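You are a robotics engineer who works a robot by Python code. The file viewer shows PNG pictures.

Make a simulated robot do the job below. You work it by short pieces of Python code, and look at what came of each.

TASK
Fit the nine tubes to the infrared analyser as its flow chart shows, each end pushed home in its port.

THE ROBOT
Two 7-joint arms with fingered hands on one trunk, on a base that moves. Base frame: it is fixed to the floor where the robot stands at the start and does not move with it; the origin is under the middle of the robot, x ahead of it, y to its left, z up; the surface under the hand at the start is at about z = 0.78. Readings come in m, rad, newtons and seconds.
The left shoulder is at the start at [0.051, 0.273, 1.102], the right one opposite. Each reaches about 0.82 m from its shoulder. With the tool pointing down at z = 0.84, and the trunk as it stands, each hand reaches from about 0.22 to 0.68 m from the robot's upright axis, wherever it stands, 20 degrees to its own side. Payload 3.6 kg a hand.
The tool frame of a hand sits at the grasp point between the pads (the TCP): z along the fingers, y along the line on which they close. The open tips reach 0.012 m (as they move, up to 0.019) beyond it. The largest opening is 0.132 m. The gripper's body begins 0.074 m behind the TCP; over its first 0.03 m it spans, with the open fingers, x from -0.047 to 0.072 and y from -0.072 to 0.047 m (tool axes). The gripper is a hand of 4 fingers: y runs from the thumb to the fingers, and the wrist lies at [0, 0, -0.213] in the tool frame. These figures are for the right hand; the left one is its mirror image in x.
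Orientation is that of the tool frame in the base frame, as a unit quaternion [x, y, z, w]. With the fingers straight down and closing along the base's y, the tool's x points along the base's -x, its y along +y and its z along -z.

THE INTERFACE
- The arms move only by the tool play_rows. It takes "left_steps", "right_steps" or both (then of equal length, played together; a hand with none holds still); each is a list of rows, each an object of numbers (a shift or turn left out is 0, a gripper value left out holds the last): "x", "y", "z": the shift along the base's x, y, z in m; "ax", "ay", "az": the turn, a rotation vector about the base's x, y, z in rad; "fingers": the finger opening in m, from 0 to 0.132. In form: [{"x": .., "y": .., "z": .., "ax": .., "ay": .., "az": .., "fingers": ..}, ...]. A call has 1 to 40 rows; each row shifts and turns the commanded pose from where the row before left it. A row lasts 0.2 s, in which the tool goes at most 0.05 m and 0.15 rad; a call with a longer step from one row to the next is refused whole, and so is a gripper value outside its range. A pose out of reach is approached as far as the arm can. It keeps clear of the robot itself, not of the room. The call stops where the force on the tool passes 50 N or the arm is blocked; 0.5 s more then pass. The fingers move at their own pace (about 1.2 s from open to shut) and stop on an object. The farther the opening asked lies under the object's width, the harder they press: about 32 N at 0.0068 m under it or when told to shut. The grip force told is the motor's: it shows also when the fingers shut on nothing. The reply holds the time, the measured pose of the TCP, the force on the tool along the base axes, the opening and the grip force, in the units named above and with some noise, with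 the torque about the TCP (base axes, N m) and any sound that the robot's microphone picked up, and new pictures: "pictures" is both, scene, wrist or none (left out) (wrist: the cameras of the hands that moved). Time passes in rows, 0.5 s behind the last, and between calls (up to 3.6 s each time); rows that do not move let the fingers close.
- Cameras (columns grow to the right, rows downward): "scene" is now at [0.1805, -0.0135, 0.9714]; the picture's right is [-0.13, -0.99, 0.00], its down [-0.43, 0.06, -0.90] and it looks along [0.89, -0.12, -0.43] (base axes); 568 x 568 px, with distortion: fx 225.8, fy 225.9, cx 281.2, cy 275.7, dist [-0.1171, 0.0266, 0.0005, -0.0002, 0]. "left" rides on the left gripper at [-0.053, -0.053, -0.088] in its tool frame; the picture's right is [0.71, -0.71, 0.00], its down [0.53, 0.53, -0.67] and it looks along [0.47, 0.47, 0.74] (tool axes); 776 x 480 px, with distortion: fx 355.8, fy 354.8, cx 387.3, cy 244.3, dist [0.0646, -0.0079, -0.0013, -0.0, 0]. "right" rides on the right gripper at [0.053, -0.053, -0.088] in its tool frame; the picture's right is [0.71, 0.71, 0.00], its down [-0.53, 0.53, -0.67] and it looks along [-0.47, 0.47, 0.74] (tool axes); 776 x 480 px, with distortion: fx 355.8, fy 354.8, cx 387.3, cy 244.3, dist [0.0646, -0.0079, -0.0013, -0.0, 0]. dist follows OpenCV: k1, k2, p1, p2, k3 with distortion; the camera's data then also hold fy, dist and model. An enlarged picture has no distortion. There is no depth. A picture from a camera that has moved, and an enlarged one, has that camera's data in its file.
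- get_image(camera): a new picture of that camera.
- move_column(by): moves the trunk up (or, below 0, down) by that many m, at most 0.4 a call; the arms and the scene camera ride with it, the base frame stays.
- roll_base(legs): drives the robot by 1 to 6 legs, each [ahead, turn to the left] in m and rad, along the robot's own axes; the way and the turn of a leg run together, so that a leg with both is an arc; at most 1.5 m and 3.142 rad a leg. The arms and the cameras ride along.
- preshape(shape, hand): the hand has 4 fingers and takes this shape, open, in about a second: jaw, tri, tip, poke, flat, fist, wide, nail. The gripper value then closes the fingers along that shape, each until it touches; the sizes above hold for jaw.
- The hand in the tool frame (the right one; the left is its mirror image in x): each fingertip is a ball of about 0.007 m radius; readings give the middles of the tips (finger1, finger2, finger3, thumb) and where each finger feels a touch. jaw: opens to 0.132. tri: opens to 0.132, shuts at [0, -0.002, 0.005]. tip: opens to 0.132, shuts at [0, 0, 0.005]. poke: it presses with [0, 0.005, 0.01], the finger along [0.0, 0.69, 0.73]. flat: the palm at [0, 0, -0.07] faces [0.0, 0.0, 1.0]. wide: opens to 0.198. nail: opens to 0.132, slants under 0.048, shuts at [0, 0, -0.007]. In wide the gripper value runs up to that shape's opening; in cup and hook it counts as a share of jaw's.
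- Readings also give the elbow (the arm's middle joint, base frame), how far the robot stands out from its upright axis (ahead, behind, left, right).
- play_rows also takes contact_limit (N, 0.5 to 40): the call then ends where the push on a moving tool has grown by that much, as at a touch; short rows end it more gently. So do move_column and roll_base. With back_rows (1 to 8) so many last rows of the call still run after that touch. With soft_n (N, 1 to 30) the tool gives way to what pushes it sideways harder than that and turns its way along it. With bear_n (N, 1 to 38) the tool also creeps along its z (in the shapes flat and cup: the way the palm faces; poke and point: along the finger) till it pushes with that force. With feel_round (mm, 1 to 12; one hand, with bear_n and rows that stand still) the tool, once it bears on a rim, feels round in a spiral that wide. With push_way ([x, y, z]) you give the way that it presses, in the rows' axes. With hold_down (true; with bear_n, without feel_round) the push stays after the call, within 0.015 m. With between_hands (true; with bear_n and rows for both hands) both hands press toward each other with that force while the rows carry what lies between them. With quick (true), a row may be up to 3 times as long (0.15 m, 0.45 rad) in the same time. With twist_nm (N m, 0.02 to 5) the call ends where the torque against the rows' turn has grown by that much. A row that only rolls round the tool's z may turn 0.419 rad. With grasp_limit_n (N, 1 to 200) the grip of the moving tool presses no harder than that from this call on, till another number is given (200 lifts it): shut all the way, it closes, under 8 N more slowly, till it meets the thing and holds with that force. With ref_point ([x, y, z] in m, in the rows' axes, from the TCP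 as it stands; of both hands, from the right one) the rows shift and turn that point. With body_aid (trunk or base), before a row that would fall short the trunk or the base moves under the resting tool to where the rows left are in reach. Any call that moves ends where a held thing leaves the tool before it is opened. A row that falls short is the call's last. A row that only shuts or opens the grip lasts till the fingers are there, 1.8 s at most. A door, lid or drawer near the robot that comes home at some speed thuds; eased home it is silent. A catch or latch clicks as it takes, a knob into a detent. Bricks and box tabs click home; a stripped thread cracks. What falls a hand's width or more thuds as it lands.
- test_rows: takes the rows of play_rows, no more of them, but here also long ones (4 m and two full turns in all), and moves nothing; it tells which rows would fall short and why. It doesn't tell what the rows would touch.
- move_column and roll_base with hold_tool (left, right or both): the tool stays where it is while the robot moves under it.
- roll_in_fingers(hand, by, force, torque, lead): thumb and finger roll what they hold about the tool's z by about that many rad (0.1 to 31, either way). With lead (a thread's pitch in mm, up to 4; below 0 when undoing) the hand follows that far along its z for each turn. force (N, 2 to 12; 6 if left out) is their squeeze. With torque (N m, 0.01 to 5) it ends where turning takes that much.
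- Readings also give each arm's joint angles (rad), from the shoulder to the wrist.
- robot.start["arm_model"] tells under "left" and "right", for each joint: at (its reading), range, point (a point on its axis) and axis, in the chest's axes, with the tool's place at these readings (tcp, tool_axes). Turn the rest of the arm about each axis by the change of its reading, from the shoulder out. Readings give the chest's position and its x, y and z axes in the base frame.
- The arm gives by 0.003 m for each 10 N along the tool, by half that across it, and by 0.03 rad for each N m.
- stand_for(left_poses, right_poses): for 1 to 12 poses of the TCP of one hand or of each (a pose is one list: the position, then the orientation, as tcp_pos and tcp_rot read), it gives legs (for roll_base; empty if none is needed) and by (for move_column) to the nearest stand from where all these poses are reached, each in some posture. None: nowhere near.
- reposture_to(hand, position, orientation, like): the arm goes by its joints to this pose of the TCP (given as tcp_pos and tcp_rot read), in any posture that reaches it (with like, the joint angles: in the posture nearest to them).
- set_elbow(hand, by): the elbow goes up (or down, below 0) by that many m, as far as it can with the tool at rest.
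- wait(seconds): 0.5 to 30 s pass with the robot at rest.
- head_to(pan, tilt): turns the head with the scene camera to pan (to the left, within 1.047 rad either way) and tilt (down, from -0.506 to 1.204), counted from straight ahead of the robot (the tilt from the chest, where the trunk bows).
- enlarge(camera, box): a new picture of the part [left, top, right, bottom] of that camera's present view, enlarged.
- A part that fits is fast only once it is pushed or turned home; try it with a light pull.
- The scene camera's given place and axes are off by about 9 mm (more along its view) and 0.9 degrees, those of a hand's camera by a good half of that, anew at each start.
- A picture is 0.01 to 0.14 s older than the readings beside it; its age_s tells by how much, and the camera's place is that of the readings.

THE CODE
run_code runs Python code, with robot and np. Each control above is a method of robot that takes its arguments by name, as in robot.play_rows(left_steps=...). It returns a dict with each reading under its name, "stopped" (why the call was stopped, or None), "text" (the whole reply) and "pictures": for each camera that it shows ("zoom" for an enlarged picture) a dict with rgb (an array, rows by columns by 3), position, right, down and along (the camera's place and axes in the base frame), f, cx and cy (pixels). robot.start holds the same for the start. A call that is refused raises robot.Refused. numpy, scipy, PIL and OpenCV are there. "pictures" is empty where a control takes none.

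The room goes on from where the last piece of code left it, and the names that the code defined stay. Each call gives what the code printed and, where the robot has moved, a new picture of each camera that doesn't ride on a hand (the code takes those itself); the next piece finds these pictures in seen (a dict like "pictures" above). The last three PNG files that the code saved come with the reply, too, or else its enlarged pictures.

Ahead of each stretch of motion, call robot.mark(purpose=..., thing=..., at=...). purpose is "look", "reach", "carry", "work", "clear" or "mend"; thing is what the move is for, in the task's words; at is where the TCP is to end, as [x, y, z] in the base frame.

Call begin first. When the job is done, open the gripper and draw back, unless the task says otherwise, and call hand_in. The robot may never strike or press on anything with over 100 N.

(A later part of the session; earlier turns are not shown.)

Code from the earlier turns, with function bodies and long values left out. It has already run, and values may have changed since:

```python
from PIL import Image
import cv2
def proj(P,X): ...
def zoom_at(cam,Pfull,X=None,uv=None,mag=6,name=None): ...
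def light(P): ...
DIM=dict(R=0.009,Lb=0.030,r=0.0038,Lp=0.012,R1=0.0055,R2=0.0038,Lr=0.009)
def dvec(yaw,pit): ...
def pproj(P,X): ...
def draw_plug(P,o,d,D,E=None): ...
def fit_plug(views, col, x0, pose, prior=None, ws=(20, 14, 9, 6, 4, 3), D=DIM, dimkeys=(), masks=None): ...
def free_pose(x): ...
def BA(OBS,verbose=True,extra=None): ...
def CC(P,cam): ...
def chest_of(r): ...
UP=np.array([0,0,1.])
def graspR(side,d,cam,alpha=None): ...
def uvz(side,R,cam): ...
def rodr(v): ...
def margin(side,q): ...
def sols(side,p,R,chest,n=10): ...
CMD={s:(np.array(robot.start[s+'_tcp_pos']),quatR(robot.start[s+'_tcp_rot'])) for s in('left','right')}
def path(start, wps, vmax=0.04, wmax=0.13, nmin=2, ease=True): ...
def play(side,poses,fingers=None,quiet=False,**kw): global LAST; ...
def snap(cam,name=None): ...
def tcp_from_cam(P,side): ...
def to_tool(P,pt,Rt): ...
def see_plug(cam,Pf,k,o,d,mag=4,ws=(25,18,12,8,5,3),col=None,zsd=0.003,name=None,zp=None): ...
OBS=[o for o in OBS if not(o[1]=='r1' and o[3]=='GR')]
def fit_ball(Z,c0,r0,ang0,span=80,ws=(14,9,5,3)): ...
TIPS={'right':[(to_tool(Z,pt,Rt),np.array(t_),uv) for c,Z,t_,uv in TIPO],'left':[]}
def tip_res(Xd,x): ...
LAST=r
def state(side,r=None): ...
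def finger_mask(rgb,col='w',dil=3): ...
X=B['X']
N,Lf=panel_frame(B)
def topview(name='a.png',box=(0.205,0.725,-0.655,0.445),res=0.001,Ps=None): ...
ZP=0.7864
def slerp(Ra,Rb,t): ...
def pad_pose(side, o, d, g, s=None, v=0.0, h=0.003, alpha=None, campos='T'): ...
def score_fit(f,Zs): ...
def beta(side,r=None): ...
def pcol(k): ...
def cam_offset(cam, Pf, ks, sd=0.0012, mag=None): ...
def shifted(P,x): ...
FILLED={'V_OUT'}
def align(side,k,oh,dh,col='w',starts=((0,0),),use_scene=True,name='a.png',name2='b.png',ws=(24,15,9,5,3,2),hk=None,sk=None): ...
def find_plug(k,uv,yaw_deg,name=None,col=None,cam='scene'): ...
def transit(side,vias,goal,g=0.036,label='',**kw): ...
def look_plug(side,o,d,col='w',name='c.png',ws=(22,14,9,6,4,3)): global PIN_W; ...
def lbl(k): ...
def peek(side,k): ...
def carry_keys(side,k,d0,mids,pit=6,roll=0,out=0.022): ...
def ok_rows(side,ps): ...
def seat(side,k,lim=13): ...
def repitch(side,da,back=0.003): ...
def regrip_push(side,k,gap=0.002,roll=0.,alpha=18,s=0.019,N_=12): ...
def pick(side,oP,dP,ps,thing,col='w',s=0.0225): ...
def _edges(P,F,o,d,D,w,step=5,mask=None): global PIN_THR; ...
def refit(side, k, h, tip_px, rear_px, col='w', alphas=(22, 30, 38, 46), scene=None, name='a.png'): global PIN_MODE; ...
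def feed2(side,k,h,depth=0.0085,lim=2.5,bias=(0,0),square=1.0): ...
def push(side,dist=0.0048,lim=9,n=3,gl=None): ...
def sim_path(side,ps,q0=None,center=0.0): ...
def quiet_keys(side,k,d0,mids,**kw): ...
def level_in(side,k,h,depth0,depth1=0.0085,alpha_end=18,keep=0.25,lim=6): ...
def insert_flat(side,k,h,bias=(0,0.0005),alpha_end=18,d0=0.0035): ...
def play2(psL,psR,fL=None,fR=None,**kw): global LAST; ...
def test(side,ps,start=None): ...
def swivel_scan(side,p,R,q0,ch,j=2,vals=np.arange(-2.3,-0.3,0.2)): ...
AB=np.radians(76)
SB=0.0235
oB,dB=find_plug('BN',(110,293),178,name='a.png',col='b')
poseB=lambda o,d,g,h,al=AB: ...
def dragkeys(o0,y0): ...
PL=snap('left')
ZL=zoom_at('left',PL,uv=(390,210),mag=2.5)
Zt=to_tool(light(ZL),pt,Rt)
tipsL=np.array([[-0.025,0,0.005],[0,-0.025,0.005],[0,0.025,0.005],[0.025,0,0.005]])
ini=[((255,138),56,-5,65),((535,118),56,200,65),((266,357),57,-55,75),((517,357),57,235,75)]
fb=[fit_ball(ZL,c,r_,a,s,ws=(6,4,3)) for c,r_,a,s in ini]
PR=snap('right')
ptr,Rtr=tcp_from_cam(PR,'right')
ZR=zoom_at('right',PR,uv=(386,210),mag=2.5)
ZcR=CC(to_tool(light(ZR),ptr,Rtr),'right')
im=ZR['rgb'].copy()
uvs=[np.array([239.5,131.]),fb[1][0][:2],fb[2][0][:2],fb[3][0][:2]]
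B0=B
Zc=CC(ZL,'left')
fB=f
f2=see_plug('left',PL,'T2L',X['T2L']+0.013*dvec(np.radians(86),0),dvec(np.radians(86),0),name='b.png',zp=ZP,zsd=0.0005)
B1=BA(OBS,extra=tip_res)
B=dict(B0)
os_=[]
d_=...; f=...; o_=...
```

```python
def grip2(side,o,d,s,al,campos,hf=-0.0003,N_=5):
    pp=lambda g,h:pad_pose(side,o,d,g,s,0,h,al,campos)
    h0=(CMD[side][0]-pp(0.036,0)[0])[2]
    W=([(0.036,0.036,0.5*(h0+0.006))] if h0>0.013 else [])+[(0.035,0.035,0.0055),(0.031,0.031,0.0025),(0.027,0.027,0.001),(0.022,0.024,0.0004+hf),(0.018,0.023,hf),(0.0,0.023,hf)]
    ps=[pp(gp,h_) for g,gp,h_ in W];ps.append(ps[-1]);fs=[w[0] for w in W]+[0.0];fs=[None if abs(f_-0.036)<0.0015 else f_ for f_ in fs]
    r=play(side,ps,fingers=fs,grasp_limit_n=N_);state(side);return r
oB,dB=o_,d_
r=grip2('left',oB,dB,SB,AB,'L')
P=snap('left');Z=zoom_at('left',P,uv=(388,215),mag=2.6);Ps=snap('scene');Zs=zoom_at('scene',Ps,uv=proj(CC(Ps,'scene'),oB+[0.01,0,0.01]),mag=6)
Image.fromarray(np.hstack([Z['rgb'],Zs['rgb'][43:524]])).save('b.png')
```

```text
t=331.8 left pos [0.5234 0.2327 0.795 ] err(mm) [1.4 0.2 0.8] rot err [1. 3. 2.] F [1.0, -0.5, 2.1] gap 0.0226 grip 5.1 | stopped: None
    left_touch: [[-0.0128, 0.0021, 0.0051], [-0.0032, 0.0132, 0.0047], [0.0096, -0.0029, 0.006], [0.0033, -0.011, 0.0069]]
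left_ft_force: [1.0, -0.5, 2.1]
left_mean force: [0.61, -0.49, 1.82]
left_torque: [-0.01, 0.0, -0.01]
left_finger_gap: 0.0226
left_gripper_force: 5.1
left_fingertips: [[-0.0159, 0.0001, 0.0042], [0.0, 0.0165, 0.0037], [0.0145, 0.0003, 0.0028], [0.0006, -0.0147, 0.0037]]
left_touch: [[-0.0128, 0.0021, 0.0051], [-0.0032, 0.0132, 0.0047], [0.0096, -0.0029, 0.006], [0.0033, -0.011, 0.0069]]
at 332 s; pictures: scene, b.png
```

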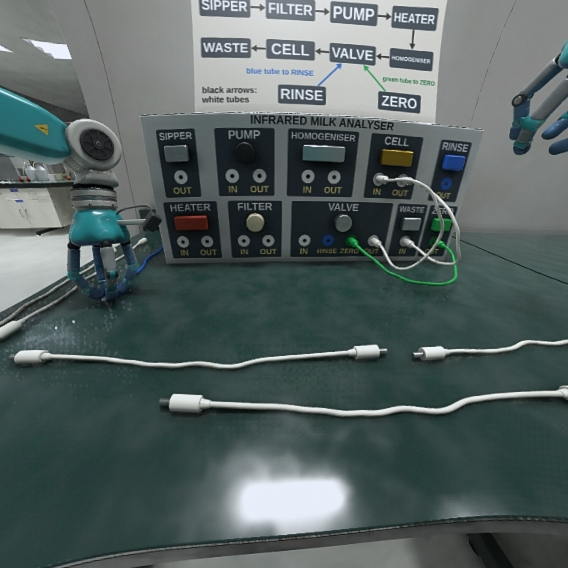

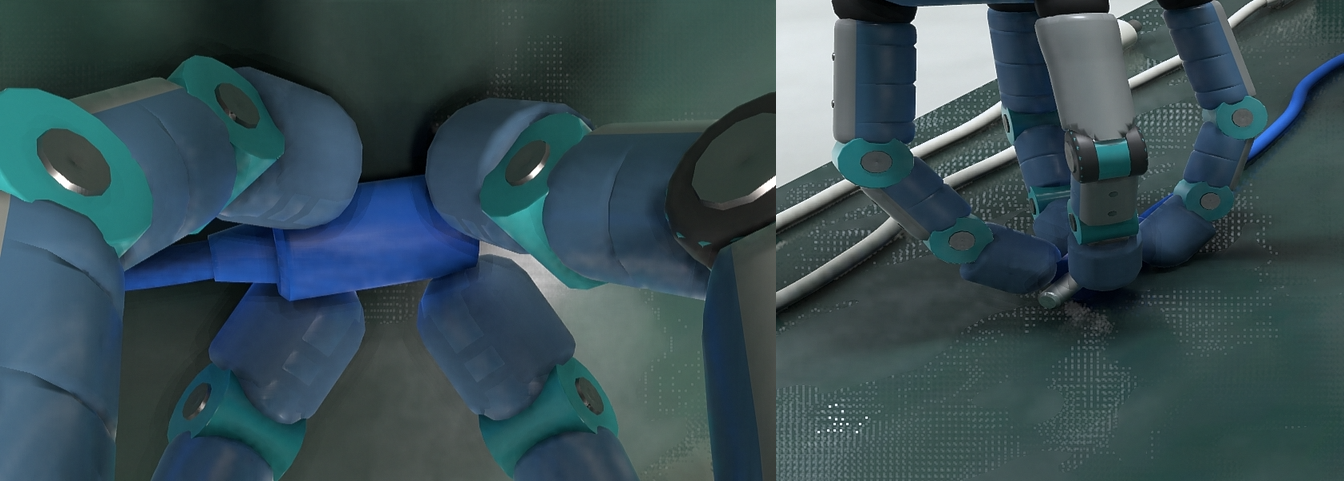

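```python
def dragkeys(o0,y0):
    return [(o0+[-0.004,0,0.005],y0),(o0+[-0.02,0,0.010],y0+4),(np.array([0.455,0.222,0.799]),200),(np.array([0.425,0.15,0.799]),245),(np.array([0.425,0.0,0.799]),266),(np.array([0.43,-0.14,0.798]),272),(np.array([0.432,-0.175,0.792]),274),(np.array([0.432,-0.185,0.7875]),274)]
K=dragkeys(oB,178);wp=[poseB(k[0],dvec(np.radians(k[1]),0),0.023,0) for k in K]
psD=path(CMD['left'],wp,vmax=0.028,wmax=0.11)
if test('left',psD):
    robot.mark(purpose='carry',thing='blue tube, out from beside the analyser',at=psD[-1][0].tolist())
    r=play('left',psD,grasp_limit_n=6);state('left');print(r['left_joint angles'])
    P=snap('left');Z=zoom_at('left',P,uv=(388,215),mag=2.6);Ps=snap('scene');Zs=zoom_at('scene',Ps,uv=proj(CC(Ps,'scene'),K[-1][0]+[0.0,0.01,0.01]),mag=6)
    Image.fromarray(np.hstack([Z['rgb'],Zs['rgb'][43:524]])).save('b.png')
```

```text
every row is in reach
t=335.7 left pos [0.4271 0.0476 0.8044] err(mm) [ -4.1 221.6   8.8] rot err [   1.    5. -223.] F [0.6, -0.2, -0.1] gap 0.0214 grip 6.1 | stopped: stopped in row 18 (left hand): the held thing left the tool; the commanded pose is now the measured one
    left_touch: [[-0.013, 0.0028, 0.0046], [-0.0041, 0.0129, 0.0044], [0.0068, -0.0039, 0.0072], -]
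    stopped in row 18 (left hand): the held thing left the tool; the commanded pose is now the measured one
left_ft_force: [0.6, -0.2, -0.1]
left_torque: [-0.02, 0.0, -0.02]
left_finger_gap: 0.0214
left_gripper_force: 6.1
left_fingertips: [[-0.0174, 0.0, 0.0048], [0.0002, 0.0147, 0.0046], [0.0094, 0.0004, 0.0008], [0.0001, -0.0102, 0.0016]]
left_touch: [[-0.013, 0.0028, 0.0046], [-0.0041, 0.0129, 0.0044], [0.0068, -0.0039, 0.0072], -]
[1.585, 0.684, -1.595, 1.759, -1.468, 1.019, 0.405]
at 336 s; pictures: scene, b.png
```

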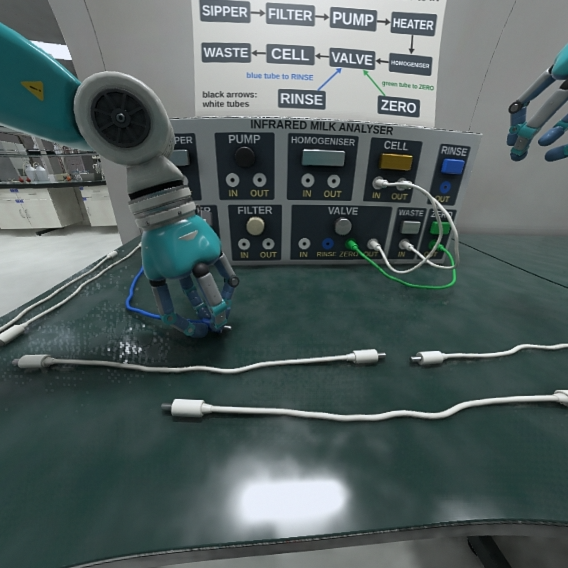

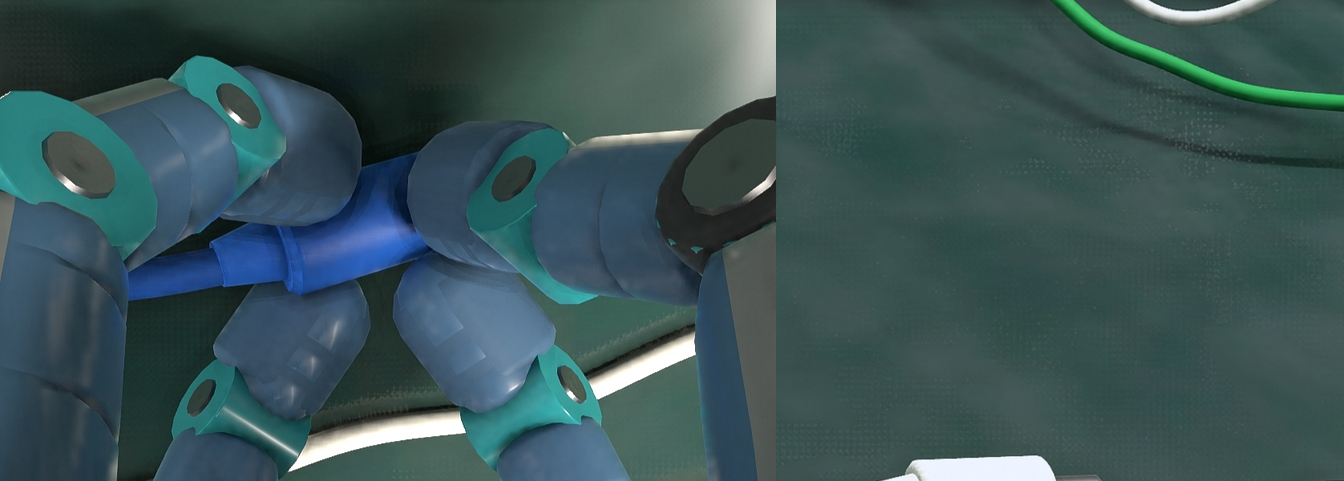

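```python
K=[(np.array([0.426,-0.02,0.799]),264,64),(np.array([0.429,-0.09,0.798]),270,52),(np.array([0.431,-0.16,0.794]),274,48),(np.array([0.432,-0.185,0.789]),274,48),(np.array([0.432,-0.188,0.787]),274,48)]
wp=[poseB(k[0],dvec(np.radians(k[1]),0),0.021,0,np.radians(k[2])) for k in K]
psD=path(CMD['left'],wp,vmax=0.03,wmax=0.11)
if test('left',psD):
    robot.mark(purpose='carry',thing='blue tube, out from beside the analyser',at=psD[-1][0].tolist())
    r=play('left',psD);state('left');print(r['left_joint angles'])
    P=snap('left');Z=zoom_at('left',P,uv=(388,215),mag=2.6);Ps=snap('scene');Zs=zoom_at('scene',Ps,uv=proj(CC(Ps,'scene'),K[-1][0]+[0.0,0.01,0.01]),mag=6)
    Image.fromarray(np.hstack([Z['rgb'],Zs['rgb'][43:524]])).save('b.png')
```

```text
every row is in reach
t=337.3 left pos [ 0.4281 -0.0332  0.8101] err(mm) [ -2.7 138.1  10.6] rot err [ 190.   -2. -130.] F [-0.2, 0.3, 0.1] gap 0.0214 grip 5.6 | stopped: stopped in row 6 (left hand): the held thing left the tool; the commanded pose is now the measured one
    left_touch: [[-0.0132, 0.0034, 0.0048], [-0.0031, 0.0128, 0.0051], -, -]
    stopped in row 6 (left hand): the held thing left the tool; the commanded pose is now the measured one
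left_ft_force: [-0.2, 0.3, 0.1]
left_torque: [-0.01, 0.01, -0.01]
left_finger_gap: 0.0214
left_gripper_force: 5.6
left_fingertips: [[-0.0157, 0.0004, 0.0057], [0.0002, 0.0147, 0.0046], [0.0094, 0.0004, 0.0008], [0.0001, -0.0102, 0.0016]]
left_touch: [[-0.0132, 0.0034, 0.0048], [-0.0031, 0.0128, 0.0051], -, -]
[1.478, 0.599, -1.496, 1.695, -1.496, 0.799, 0.468]
at 339 s; pictures: scene, b.png
```

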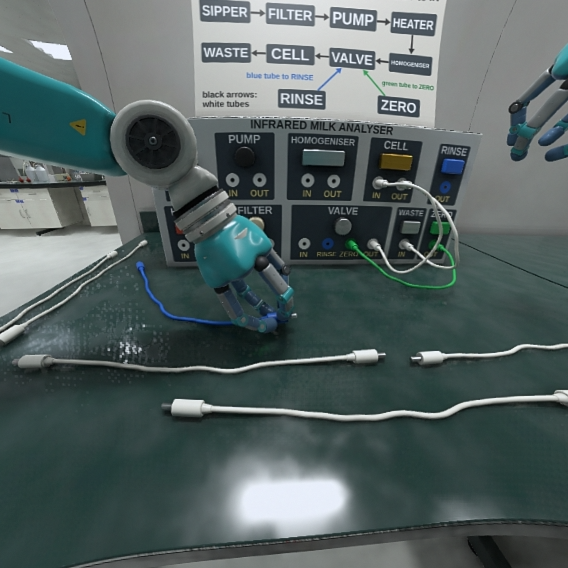

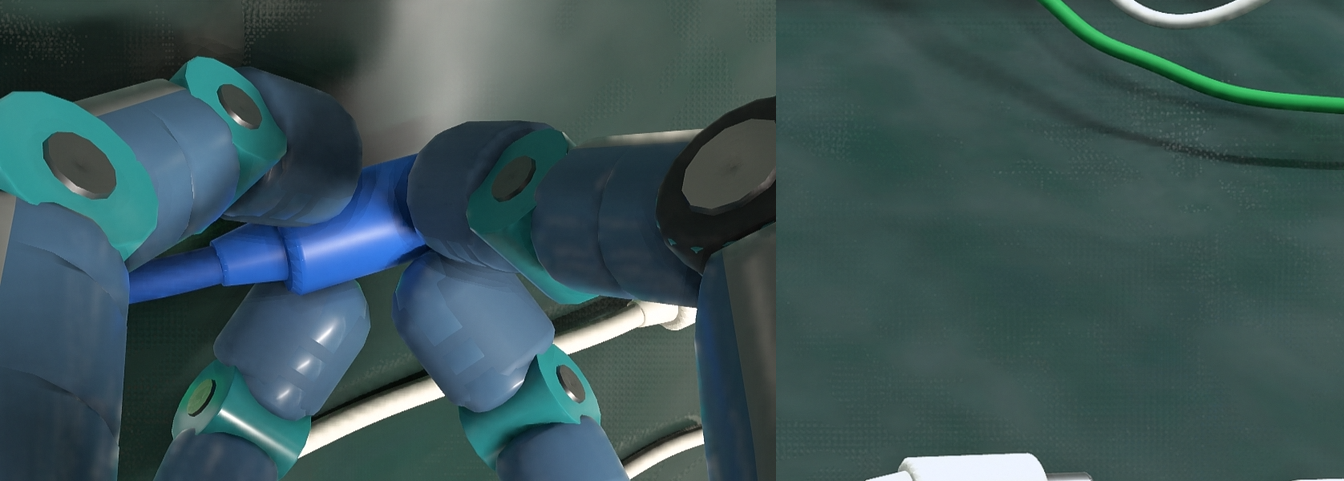

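```python
P=snap('left');pt,Rt=tcp_from_cam(P,'left');u,v,z=uvz('left',Rt,'L');Z=zoom_at('left',P,uv=(375,215),mag=4);Zc=CC(Z,'left')
Ps=snap('scene');Zs=CC(zoom_at('scene',Ps,uv=proj(CC(Ps,'scene'),pt),mag=6),'scene')
res=[]
for al in (40,50,60):
    d0=u*np.sin(np.radians(al))+z*np.cos(np.radians(al));piv=pt-0.0112*u+0.005*z
    f=fit_plug([Zc,Zs],'b',np.r_[piv+0.023*d0,np.arctan2(d0[1],d0[0]),np.arcsin(d0[2])],free_pose,prior=lambda x:np.r_[(x[:3]-0.023*dvec(x[3],x[4])-piv)/0.003],ws=(20,12,8,5,3),masks=[finger_mask(Z['rgb'],'b',3),finger_mask(Zs['rgb'],'b',1)])
    res.append((score_fit(f,[Zc,Zs]),f));print(al,res[-1][0],f['o'],np.degrees(f['x'][3:]),f['inl'])
f=max(res,key=lambda t:t[0])[1];print('hand alpha',np.degrees(np.arcsin(-z[2])))
Image.fromarray(np.hstack([draw_plug(Zc,f['o'],f['d'],DIM,f['Es'][0][1]),draw_plug(Zs,f['o'],f['d'],DIM,f['Es'][1][1])[43:524]])).save('b.png')
```

```text
40 16.538473912153464 [ 0.4239 -0.045   0.7924] [-106.7588  -22.8958] [0.63, 0.5]
50 47.87487150883891 [ 0.431  -0.0476  0.7991] [-83.5899  -0.3764] [0.67, 0.86]
60 73.75958809472725 [ 0.4286 -0.0474  0.801 ] [-91.95     6.2667] [1.0, 0.86]
hand alpha 58.957265211306314
at 343 s; pictures: b.png
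```

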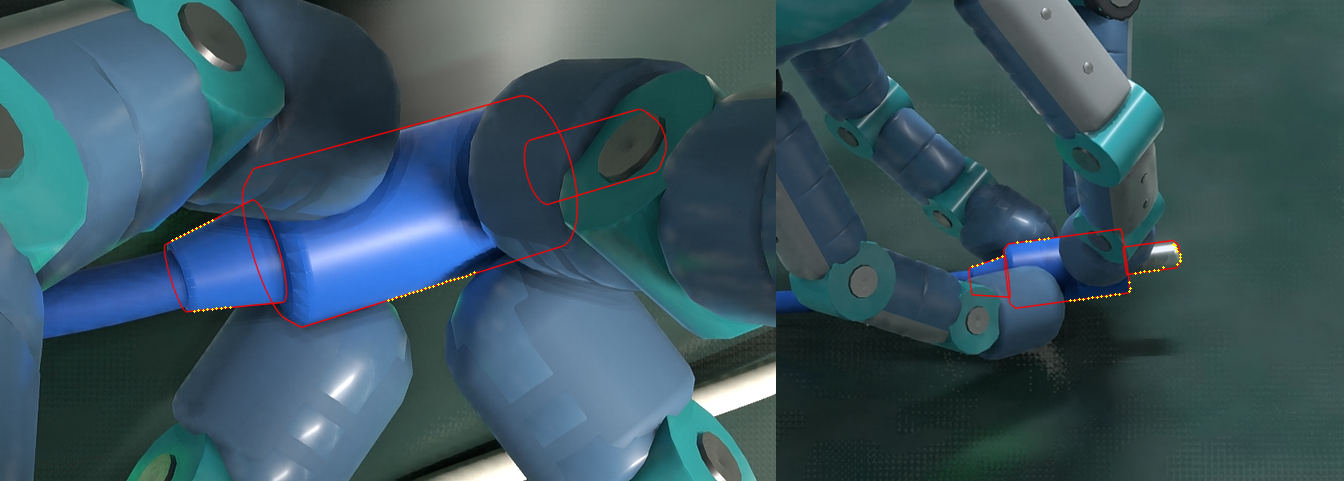

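```python
CMD['left']=(pt,Rt);o0=f['o']
def moved(o,dyaw,dpit):
    Q=rodr(UP*np.radians(dyaw))@rodr(v*np.radians(dpit));return (np.array(o)+Q@(pt-o0),Q@Rt)
psD=path(CMD['left'],[moved([0.430,-0.13,0.799],3,2),moved([0.432,-0.178,0.792],5,4),moved([0.432,-0.186,0.7875],5,4.5)],vmax=0.03)
if test('left',psD):
    robot.mark(purpose='carry',thing='blue tube, out from beside the analyser',at=psD[-1][0].tolist())
    r=play('left',psD);state('left')
    if not r['stopped']:
        p0,R0=CMD['left'];z=R0[:,2]
        parkL=(np.array([0.46,0.17,1.02]),slerp(R0,graspR('left',dvec(np.radians(-20),0),'T',np.radians(55)),0.5))
        ps=[(p0,R0),(p0+0.001*UP,R0)]+path((p0+0.001*UP,R0),[(p0+0.035*UP-0.01*z,R0),(np.array([0.44,-0.05,0.92]),slerp(R0,parkL[1],0.3)),parkL],vmax=0.045)
        if test('left',ps):
            robot.mark(purpose='clear',thing='blue tube',at=parkL[0].tolist())
            r=play('left',ps,fingers=[0.030,0.036]+[None]*(len(ps)-2));print(r['left_joint angles'])
    topview('a.png');
```

```text
every row is in reach
t=346.7 left pos [ 0.4294 -0.1729  0.7975] err(mm) [-0.2 -0.3  0.2] rot err [ 5.  3. -4.] F [-0.3, -0.3, 0.3] gap 0.0214 grip 6.9 | stopped: None
    left_touch: [[-0.0128, 0.0032, 0.0051], [-0.0029, 0.0128, 0.0053], -, -]
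left_ft_force: [-0.3, -0.3, 0.3]
left_torque: [0.01, 0.0, -0.01]
left_finger_gap: 0.0214
left_gripper_force: 6.9
left_fingertips: [[-0.0155, 0.0, 0.0043], [0.0002, 0.0147, 0.0046], [0.0094, 0.0004, 0.0008], [0.0001, -0.0102, 0.0016]]
left_touch: [[-0.0128, 0.0032, 0.0051], [-0.0029, 0.0128, 0.0053], -, -]
every row is in reach
t=351.2 left pos [0.4631 0.1714 1.0213] err(mm) [3.1 1.4 1.3] rot err [ 0. -0. -1.] F [0.0, 0.5, -0.9] gap 0.0352 grip 0.1 | stopped: None
[1.773, 1.244, -1.321, 2.012, -1.34, 1.19, 0.229]
at 351 s; pictures: scene, a.png
```

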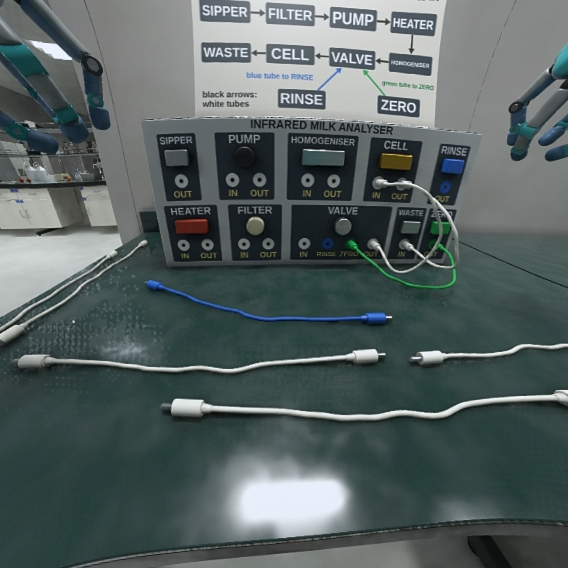

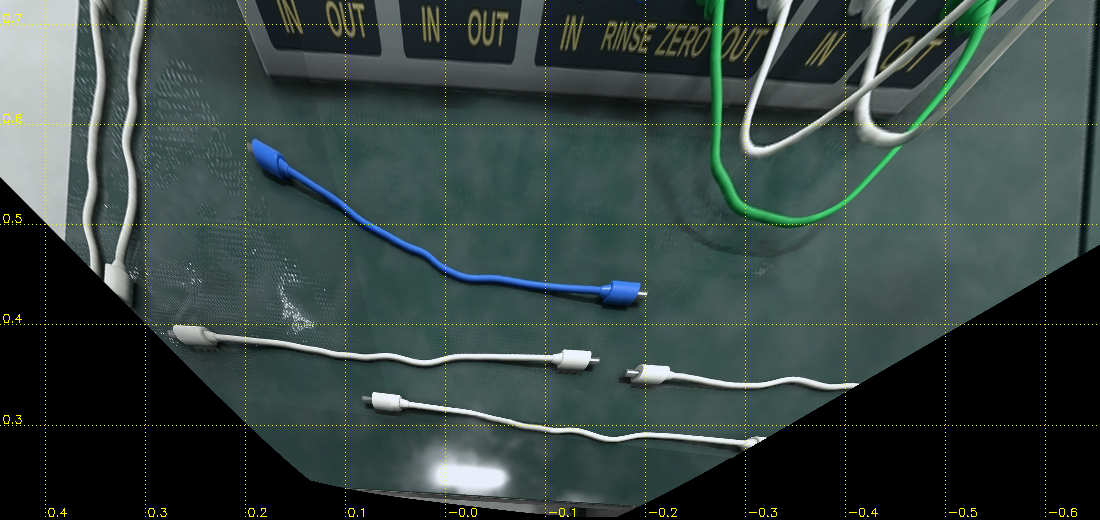

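```python
print(LAST['chest position'],LAST['chest axes'][0],LAST['right_joint angles'],LAST['right_tcp_pos'])
oP,dP=find_plug('BN',(377,319),-90,name='a.png',col='b')
hov=pad_pose('right',oP,dP,0.036,h=0.02)
ch=chest_of(LAST);print([(q.round(2).tolist(),round(margin('right',q),2)) for q in sols('right',*hov,ch)])
ps=transit('right',[((0.45,-0.28,1.01),0.45),((0.432,-0.19,0.93),0.85)],hov)
Q=sim_path('right',ps);print(Q[::2].round(2))
```

```text
[0.0135, 0.0008, 1.0763] [0.9981, 0.0, -0.0616] [1.431, 1.573, -1.049, 2.063, 1.286, -1.545, -2.569] [0.4901, -0.4203, 1.0288]
BN o [ 0.4284 -0.1864  0.7859] yaw,pitch [-95.9  -0.3] [0.3] [0.99] moved(mm) [ 1.5  1.8 -0.4]
[([1.9, 0.2, -2.14, 1.37, 1.93, -1.69, -0.95], 0.32)]
n 13 wrist min z 0.952, min to panel 0.194 | palm min z 0.872 | cam min z 0.950, to panel 0.122
every row is in reach
[[ 1.45  1.52 -1.06  2.1   1.26 -1.62 -2.45  1.  ]
 [ 1.55  1.25 -1.11  2.15  1.22 -1.96 -2.02  1.  ]
 [ 1.82  1.01 -1.46  2.07  1.39 -2.01 -1.58  1.  ]
 [ 1.92  0.74 -1.64  1.89  1.57 -2.01 -1.25  1.  ]
 [ 1.88  0.52 -1.74  1.67  1.68 -2.01 -1.02  1.  ]
 [ 1.75  0.36 -1.8   1.48  1.67 -1.97 -0.92  1.  ]
 [ 1.69  0.3  -1.84  1.38  1.65 -1.95 -0.89  1.  ]]
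at 351 s; pictures: scene, a.png
```

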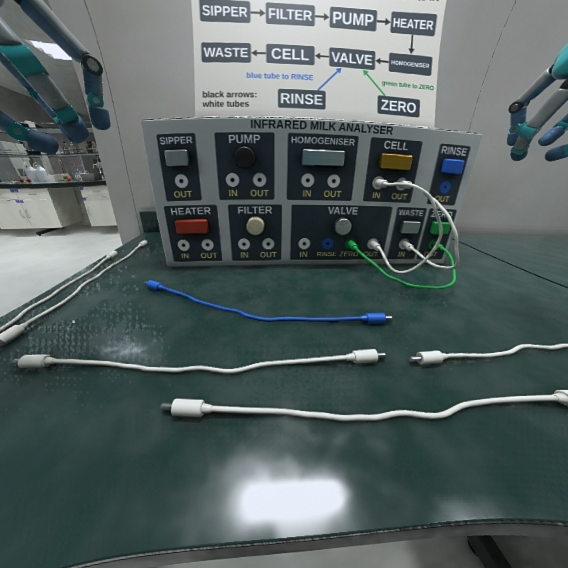

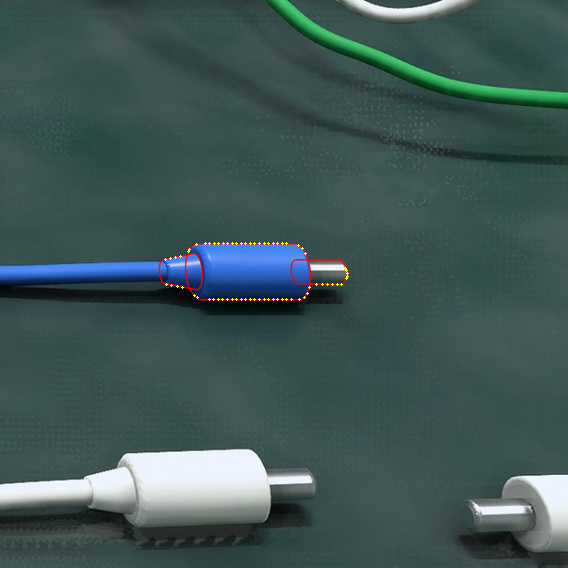

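```python
# dry run of the carry first
sv=CMD['right'];CMD['right']=pad_pose('right',oP,dP,0.017,h=0)
midsB=[((0.42,-0.27,0.86),-88,8,-12),((0.435,-0.375,0.945),-58,4,-35),((0.52,-0.42,0.962),-20,0,-48)]
pc,oh,dh=quiet_keys('right','RINSE_OUT',dP,midsB,pit=0,roll=-50);CMD['right']=sv
Q2=sim_path('right',pc,q0=Q[-1,:7]);print(len(pc));print(Q2[::3].round(2))
if test('right',ps+pc[:40-len(ps)]):
    dP=pick('right',oP,dP,ps,'blue tube, end for RINSE OUT',col='b')
```

```text
18
[[ 1.67  0.26 -1.85  1.33  1.64 -1.95 -0.9   1.  ]
 [ 1.76  0.46 -1.94  1.58  1.67 -2.01 -1.1   1.  ]
 [ 1.89  0.72 -1.98  1.86  1.57 -2.   -1.49  1.  ]
 [ 1.99  0.9  -2.06  2.07  1.34 -1.94 -1.89  1.  ]
 [ 2.06  1.05 -2.19  2.17  1.02 -1.77 -2.27  1.  ]
 [ 2.07  1.14 -2.29  2.14  0.67 -1.47 -2.55  1.  ]]
every row is in reach
t=354.3 right pos [ 0.4295 -0.1714  0.8228] err(mm) [-0.4 -0.  -1.4] rot err [4. 7. 0.] F [0.2, -0.2, -0.2] gap 0.0345 grip 0.1 | stopped: None
[1.855, 0.222, -2.08, 1.372, 1.873, -1.742, -0.937]
  plug [ 0.4278 -0.1863  0.786 ] yaw -95.9 141 [0.24] [1.0] vs expected mm [-0.6  0.  -0.4] | hand err [-0.2 -0.4 -1.3]
t=357.3 right pos [ 0.4306 -0.167   0.8001] err(mm) [0.8 0.3 1.9] rot err [ 3. -1.  1.] F [-0.1, 0.5, 5.0] gap 0.0065 grip 5.2 | stopped: None
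    right_touch: [-, [-0.004, 0.0138, 0.0049], [-0.0124, 0.0036, 0.0048], -]
[(1, 'tip u,z', np.float64(-11.3), np.float64(4.2), 'touch', np.float64(-12.6), np.float64(4.9)), (2, 'tip u,z', np.float64(-11.2), np.float64(3.6), 'touch', np.float64(-11.3), np.float64(4.8))]
at 357 s; pictures: scene, c.png, b.png
```

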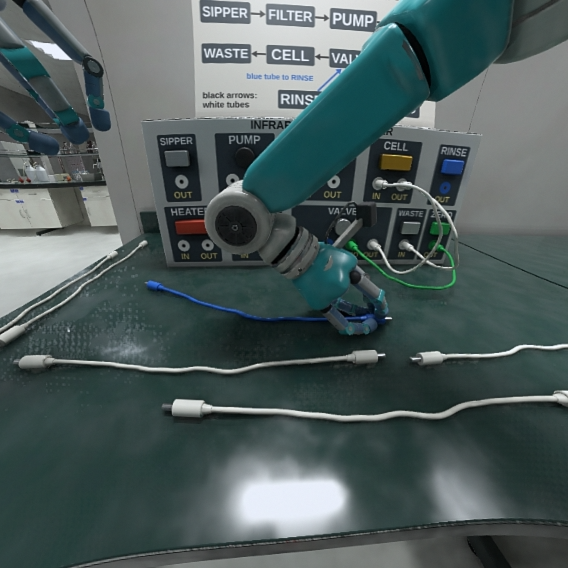

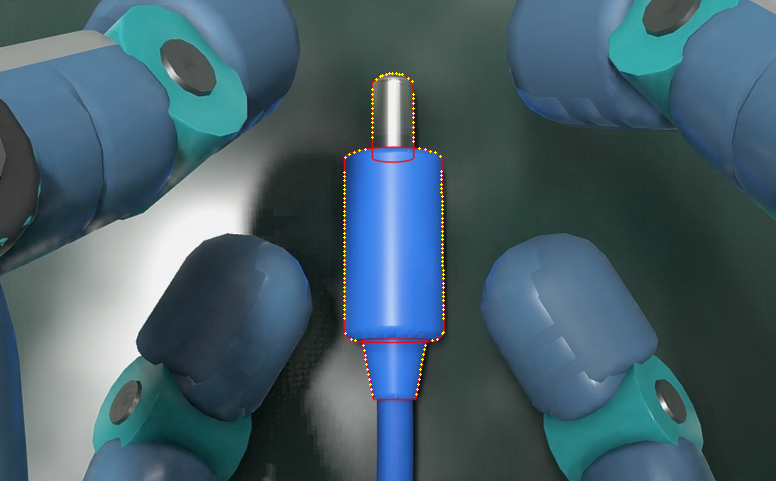

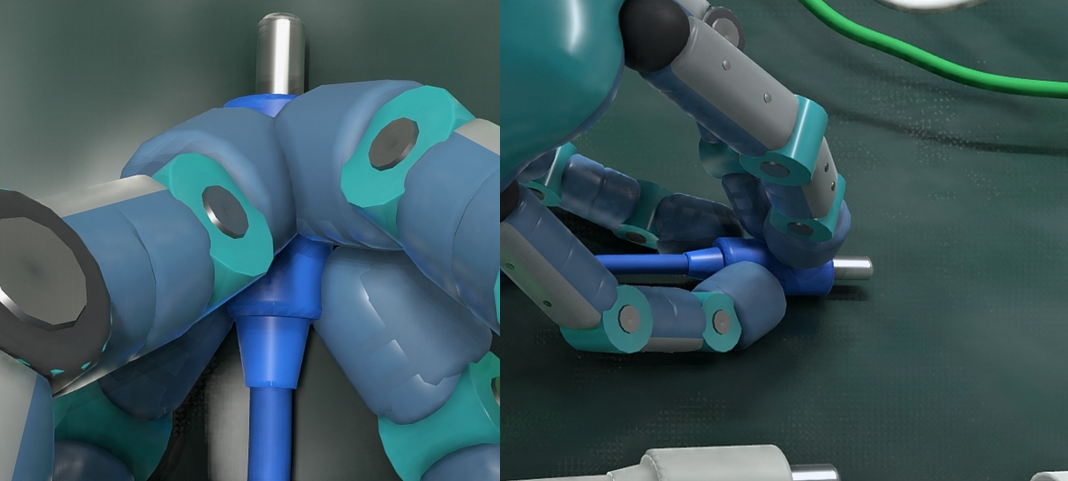

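```python
midsB=[((0.418,-0.27,0.86),-88,18,-22),((0.432,-0.378,0.945),-58,14,-43),((0.52,-0.422,0.964),-20,4,-52)]
ps,oh,dh=carry_keys('right','RINSE_OUT',dP,midsB,pit=0,roll=-52)
if ok_rows('right',ps):
    robot.mark(purpose='carry',thing='blue tube to RINSE OUT',at=ps[-1][0].tolist())
    r=play('right',ps,grasp_limit_n=8);beta('right');print(r['right_joint angles'])
    if not r['stopped']:
        snap('right','c.png')
        h=align('right','RINSE_OUT',oh,dh,col='b',starts=((0,0),(8,0),(16,0)),hk=['RINSE_OUT'],sk=['HOM_IN','HOM_OUT','V_IN'],use_scene=False)
```

```text
n 19 wrist min z 0.925, min to panel 0.176 | palm min z 0.861 | cam min z 0.939, to panel 0.080
every row is in reach
t=361.7 right pos [ 0.5664 -0.3892  0.9612] err(mm) [ 0.7 -0.  -0.7] rot err [ 1. -5. -7.] F [-0.1, 0.3, 0.4] gap 0.0059 grip 3.8 | stopped: None
    right_touch: [-, [-0.0029, 0.0134, 0.0056], [-0.0127, 0.0039, 0.0047], -]
[(1, 'tip u,z', np.float64(-11.5), np.float64(4.6), 'touch', np.float64(-11.5), np.float64(5.6)), (2, 'tip u,z', np.float64(-11.5), np.float64(4.8), 'touch', np.float64(-11.7), np.float64(4.7))]
[2.059, 1.096, -2.323, 2.079, 0.567, -1.372, -2.594]
  right panel seen off (out,left,up) [ 0.1  -0.11  0.79] inliers {'RINSE_OUT': 119}
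  scene panel seen off (out,left,up) [ 0.01 -0.07  0.12] inliers {'HOM_IN': 120, 'HOM_OUT': 120, 'V_IN': 120}
  starts [(28, [4.0, 10.0]), (28, [-21.4, -9.1]), (28, [4.0, 9.9])]
  plug yaw,pitch to port [ 7.6 10. ] n [23, 65] [0.87, 1.39] [0.78, 0.58] | in hand [ 3.5 -1.3 21.2] alpha 49.0 yaw -2.8 s 22.8 n 2.9
  TIP (out,left,up) mm [20.33  4.18  4.22]
at 362 s; pictures: scene, c.png, a.png, b.png
```

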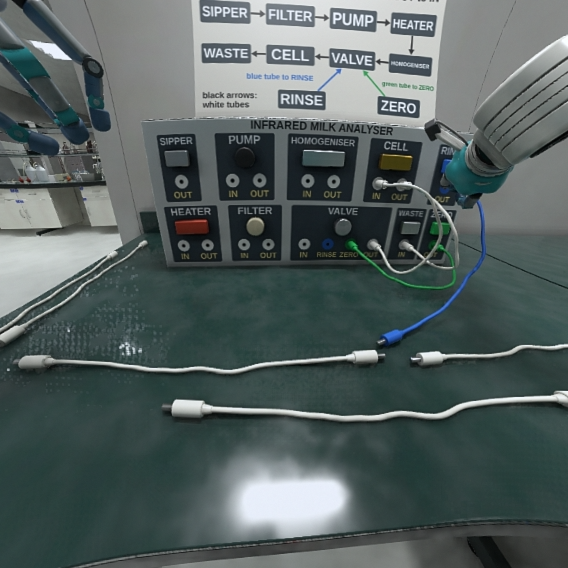

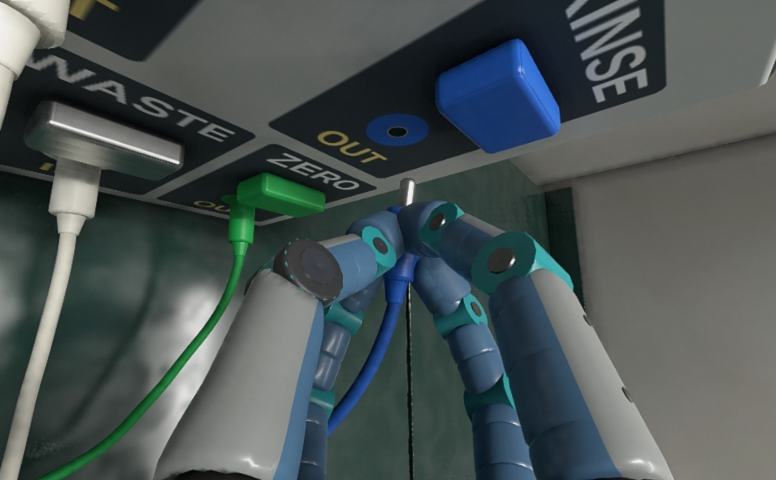

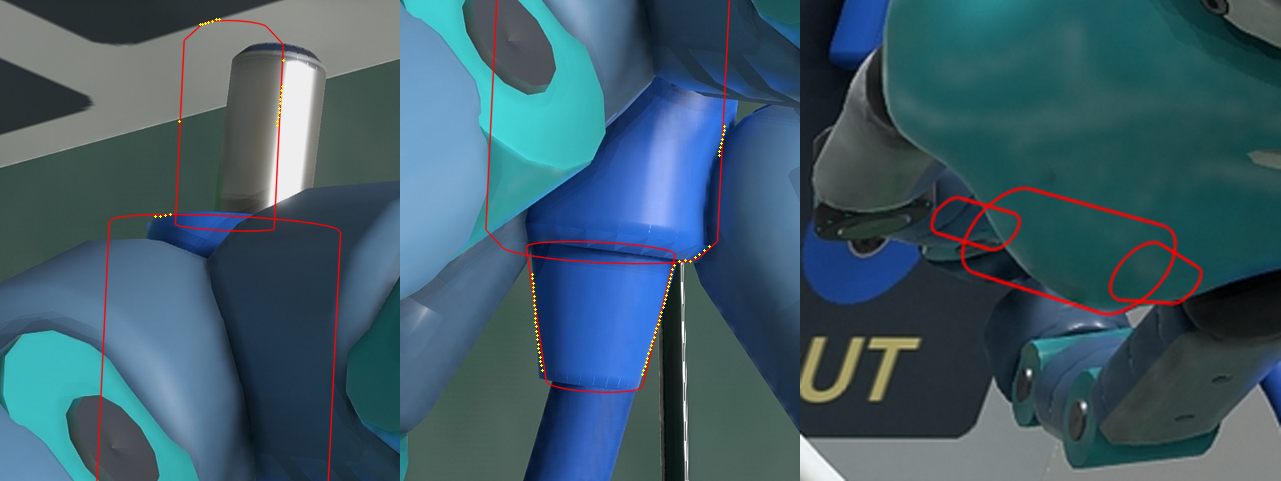

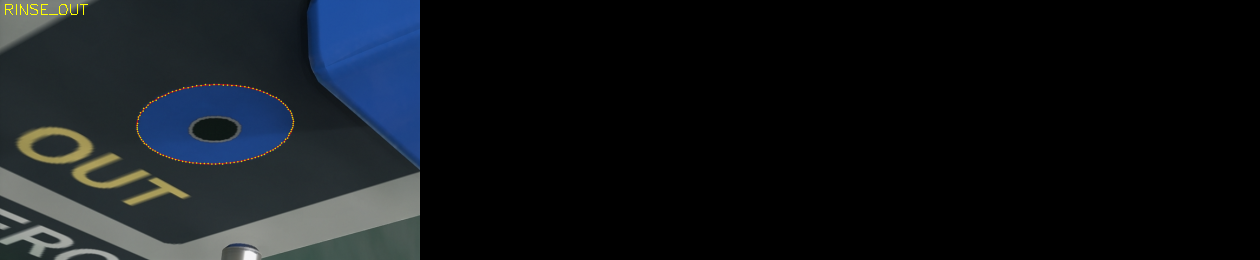

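```python
h=refit('right','RINSE_OUT',h,(279,43),(592,384),col='b',alphas=(30,38,46,54))
```

```text
starts [(106, [-1.1, 8.8], [20.0, -1.8, 3.5]), (106, [-1.1, 8.8], [20.0, -1.7, 3.5]), (106, [-1.1, 8.8], [20.0, -1.7, 3.5]), (89, [-10.7, 1.4], [19.6, -2.8, 2.8])]
  n [75, 65] [0.11, 0.3] [0.97, 0.97] alpha 41.5 yaw -7.2 s 23.0 n 3.5 TIP [20.   -1.75  3.53]
at 362 s; pictures: a.png
```

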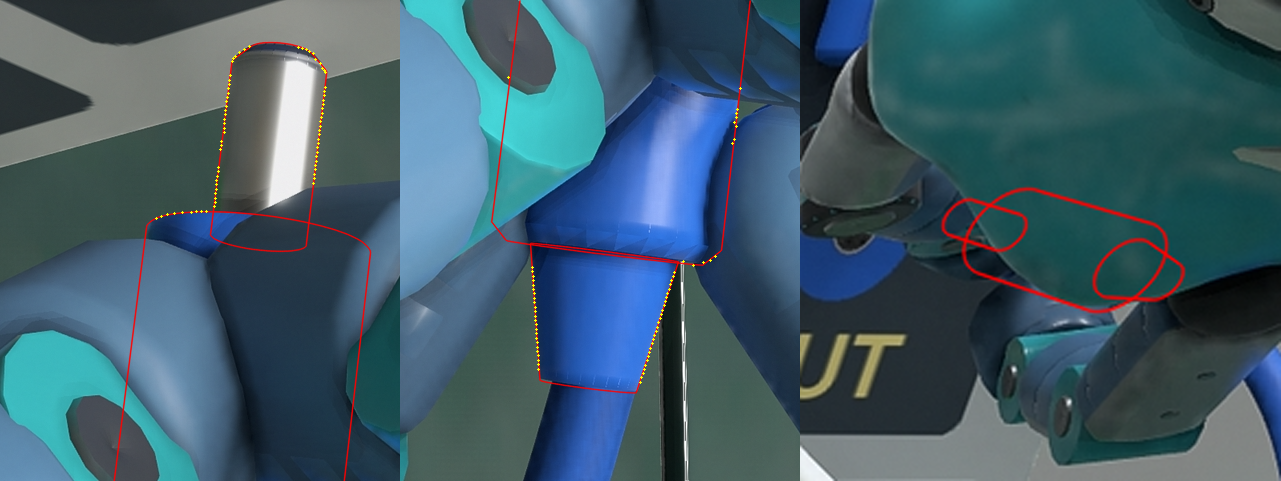

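```python
ok=insert_flat('right','RINSE_OUT',h,bias=(0.0003,0.0003),alpha_end=18);print(ok);peek('right','RINSE_OUT')
```

```text
t=363.8 right pos [ 0.5906 -0.3882  0.959 ] err(mm) [-0.  -1.   0.9] rot err [-2.  1. -4.] F [0.4, 0.7, 0.2] gap 0.0059 grip 5.3 | stopped: stopped in row 6 (right hand): the held thing left the tool; the commanded pose is now the measured one
    right_touch: [-, [-0.0033, 0.0138, 0.0052], [-0.0122, 0.0047, 0.0037], -]
    stopped in row 6 (right hand): the held thing left the tool; the commanded pose is now the measured one
  pin depth by travel: 3.5 mm
False
at 364 s; pictures: scene, b.png
```

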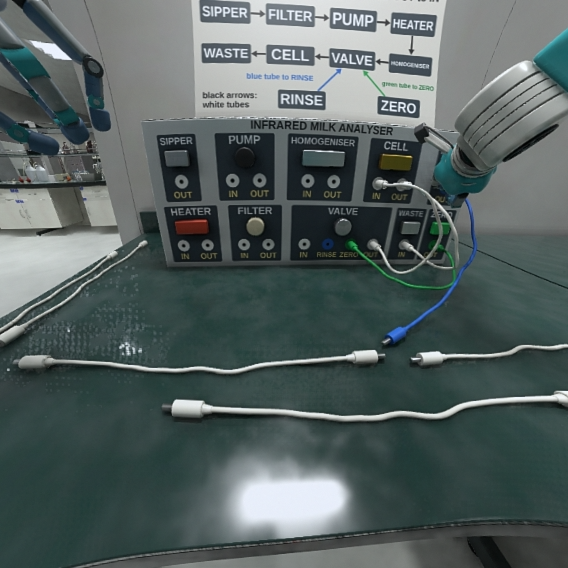

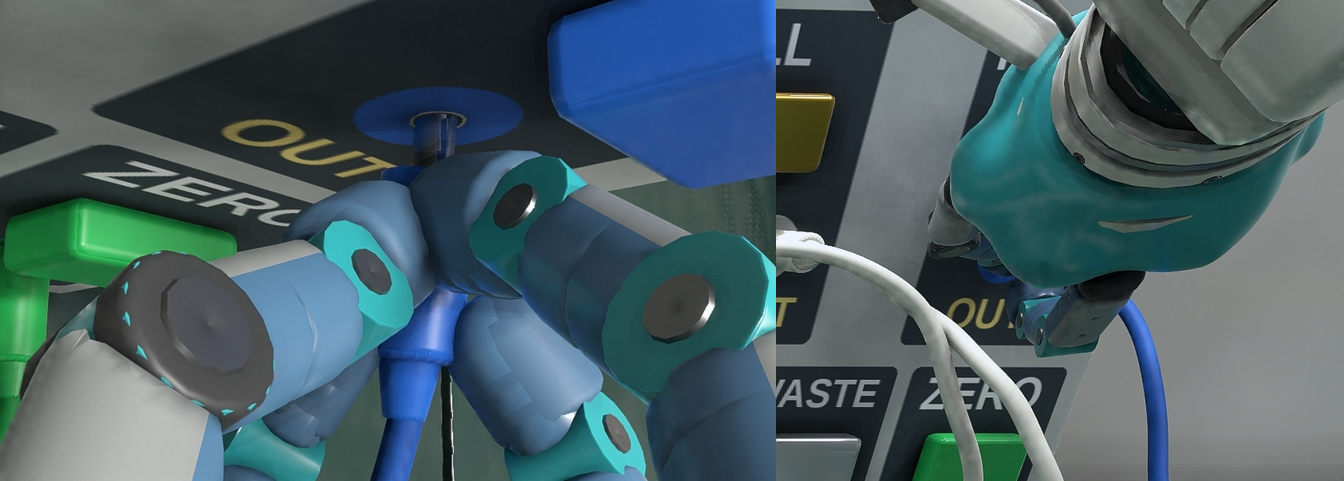

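```python
def benign(r): return (not r['stopped'])
r=level_in('right','RINSE_OUT',h,0.0035,alpha_end=18);beta('right')
if not r['stopped']:
    ok=push('right',0.0075,lim=13,n=3,gl=10);beta('right')
    if ok: FILLED.add('RINSE_OUT')
peek('right','RINSE_OUT')
```

```text
level: lateral [-0.  -0.6  3.9] pitch by 19.1
t=364.9 right pos [ 0.5895 -0.3872  0.96  ] err(mm) [-1.8  1.3 -3.1] rot err [   9.  145. -187.] F [-0.1, -0.4, -0.4] gap 0.0064 grip 4.5 | stopped: stopped in row 3 (right hand): the held thing left the tool; the commanded pose is now the measured one
    right_touch: [-, [-0.0026, 0.0136, 0.0052], [-0.0117, 0.0046, 0.0042], -]
    stopped in row 3 (right hand): the held thing left the tool; the commanded pose is now the measured one
[(1, 'tip u,z', np.float64(-11.5), np.float64(4.6), 'touch', np.float64(-11.5), np.float64(5.2)), (2, 'tip u,z', np.float64(-9.5), np.float64(4.2), 'touch', np.float64(-11.5), np.float64(4.2))]
at 365 s; pictures: scene, b.png
```

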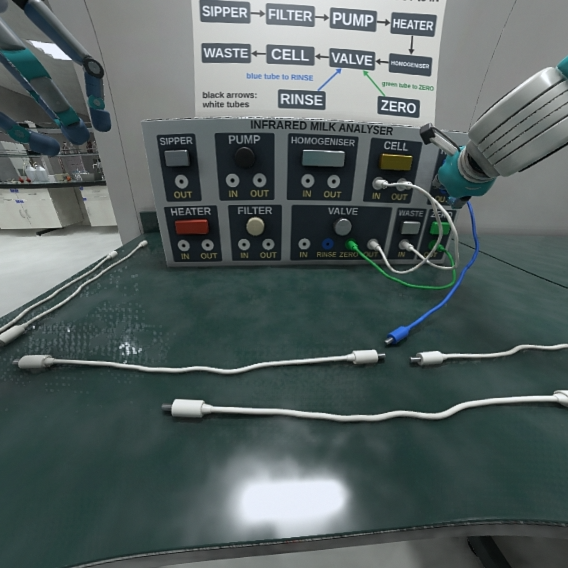

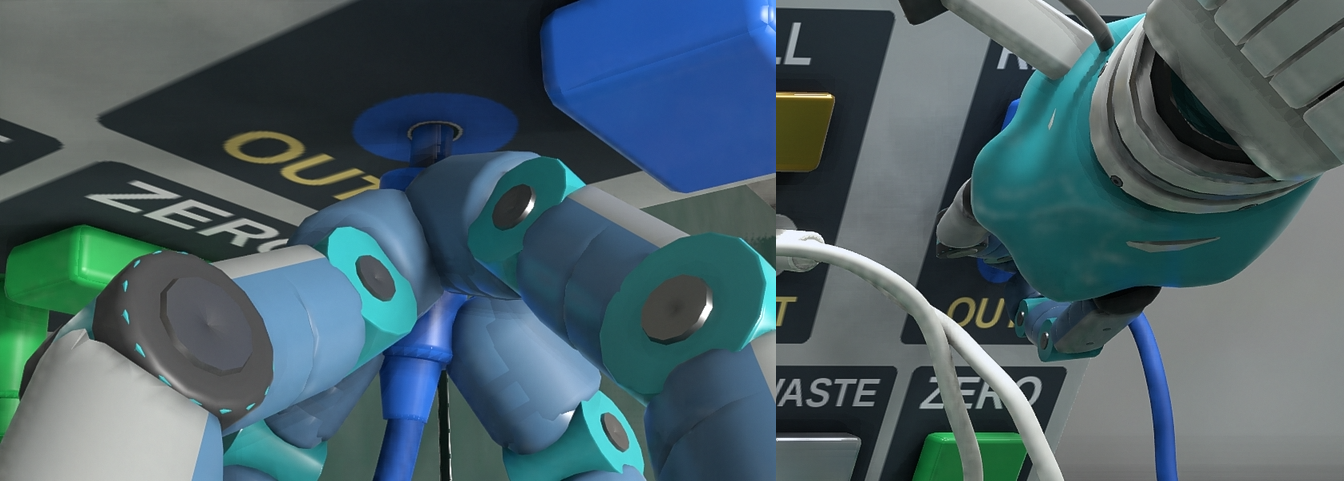

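```python
state('right')
Pf=snap('right');pt,Rt=tcp_from_cam(Pf,'right');xo,_=cam_offset('right',Pf,['RINSE_OUT']);pt=pt-xo
c0=X['RINSE_OUT'];Zs=[];Ms=[]
for s_ in (-0.008,-0.033):
    Z=zoom_at('right',Pf,uv=proj(shifted(CC(Pf,'right'),xo),c0+s_*N),mag=6);Zs.append(shifted(CC(Z,'right'),xo));Ms.append(finger_mask(Z['rgb'],'b',4))
def pose_in(x): d=dvec(B['yaw']+x[1],x[2]);return c0+x[3]*Lf+x[4]*UP-x[0]*d,d
PIN_W=0.0;res=[]
for p_ in (0.05,0.15):
    f=fit_plug(Zs,'b',np.array([0.008,0,p_,0,0]),pose_in,prior=lambda x:np.array([(x[0]-0.008)/0.005,x[1]/0.1,(x[2]-0.1)/0.1,x[3]/0.0004,x[4]/0.0004]),ws=(24,14,9,6,4,3,2),masks=Ms);res.append((score_fit(f,Zs),f));print(res[-1][0],f['x'][0],np.degrees(f['x'][1:3]),f['x'][3:],f['inl'])
PIN_W=1.0;f=max(res,key=lambda t:t[0])[1]
Image.fromarray(np.hstack([draw_plug(Z,f['o'],f['d'],DIM,E[1])[:,138:638] for Z,E in zip(Zs,f['Es'])])).save('a.png')
u,v,z=uvz('right',Rt,'T');M=np.stack([u,v,z],1);qh=(f['o']-pt)@M;dd=f['d']@M;al=np.arctan2(dd[0],dd[2]);du,dz=qh[0]+0.0118,qh[2]-0.004
print('alpha %.1f yaw %.1f s %.1f n %.1f'%(np.degrees(al),np.degrees(np.arcsin(dd[1])),1000*(du*np.sin(al)+dz*np.cos(al)),1000*(-du*np.cos(al)+dz*np.sin(al))),qh)
```

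```text
right_ft_force: [-0.1, -0.4, -0.4]
right_torque: [0.0, 0.0, -0.02]
right_finger_gap: 0.0064
right_gripper_force: 4.5
right_fingertips: [[0.007, 0.0003, 0.0053], [0.0008, 0.017, 0.0046], [-0.0133, 0.0001, 0.0042], [-0.0001, -0.0038, 0.0053]]
right_touch: [-, [-0.0026, 0.0136, 0.0052], [-0.0117, 0.0046, 0.0042], -]
  right panel seen off (out,left,up) [ 0.3  -1.03  0.39] inliers {'RINSE_OUT': 100}
11.340119757930896 0.007429337045675851 [2.9772 7.5113] [ 0.0003 -0.0003] [0.97, 0.75]
54.185621875536356 0.008236194982388595 [-1.9878  6.9251] [ 0.0001 -0.0002] [0.98, 1.0]
alpha 34.5 yaw -6.1 s 23.0 n 3.1 [-0.0014 -0.0031  0.0247]
at 365 s; pictures: a.png
```

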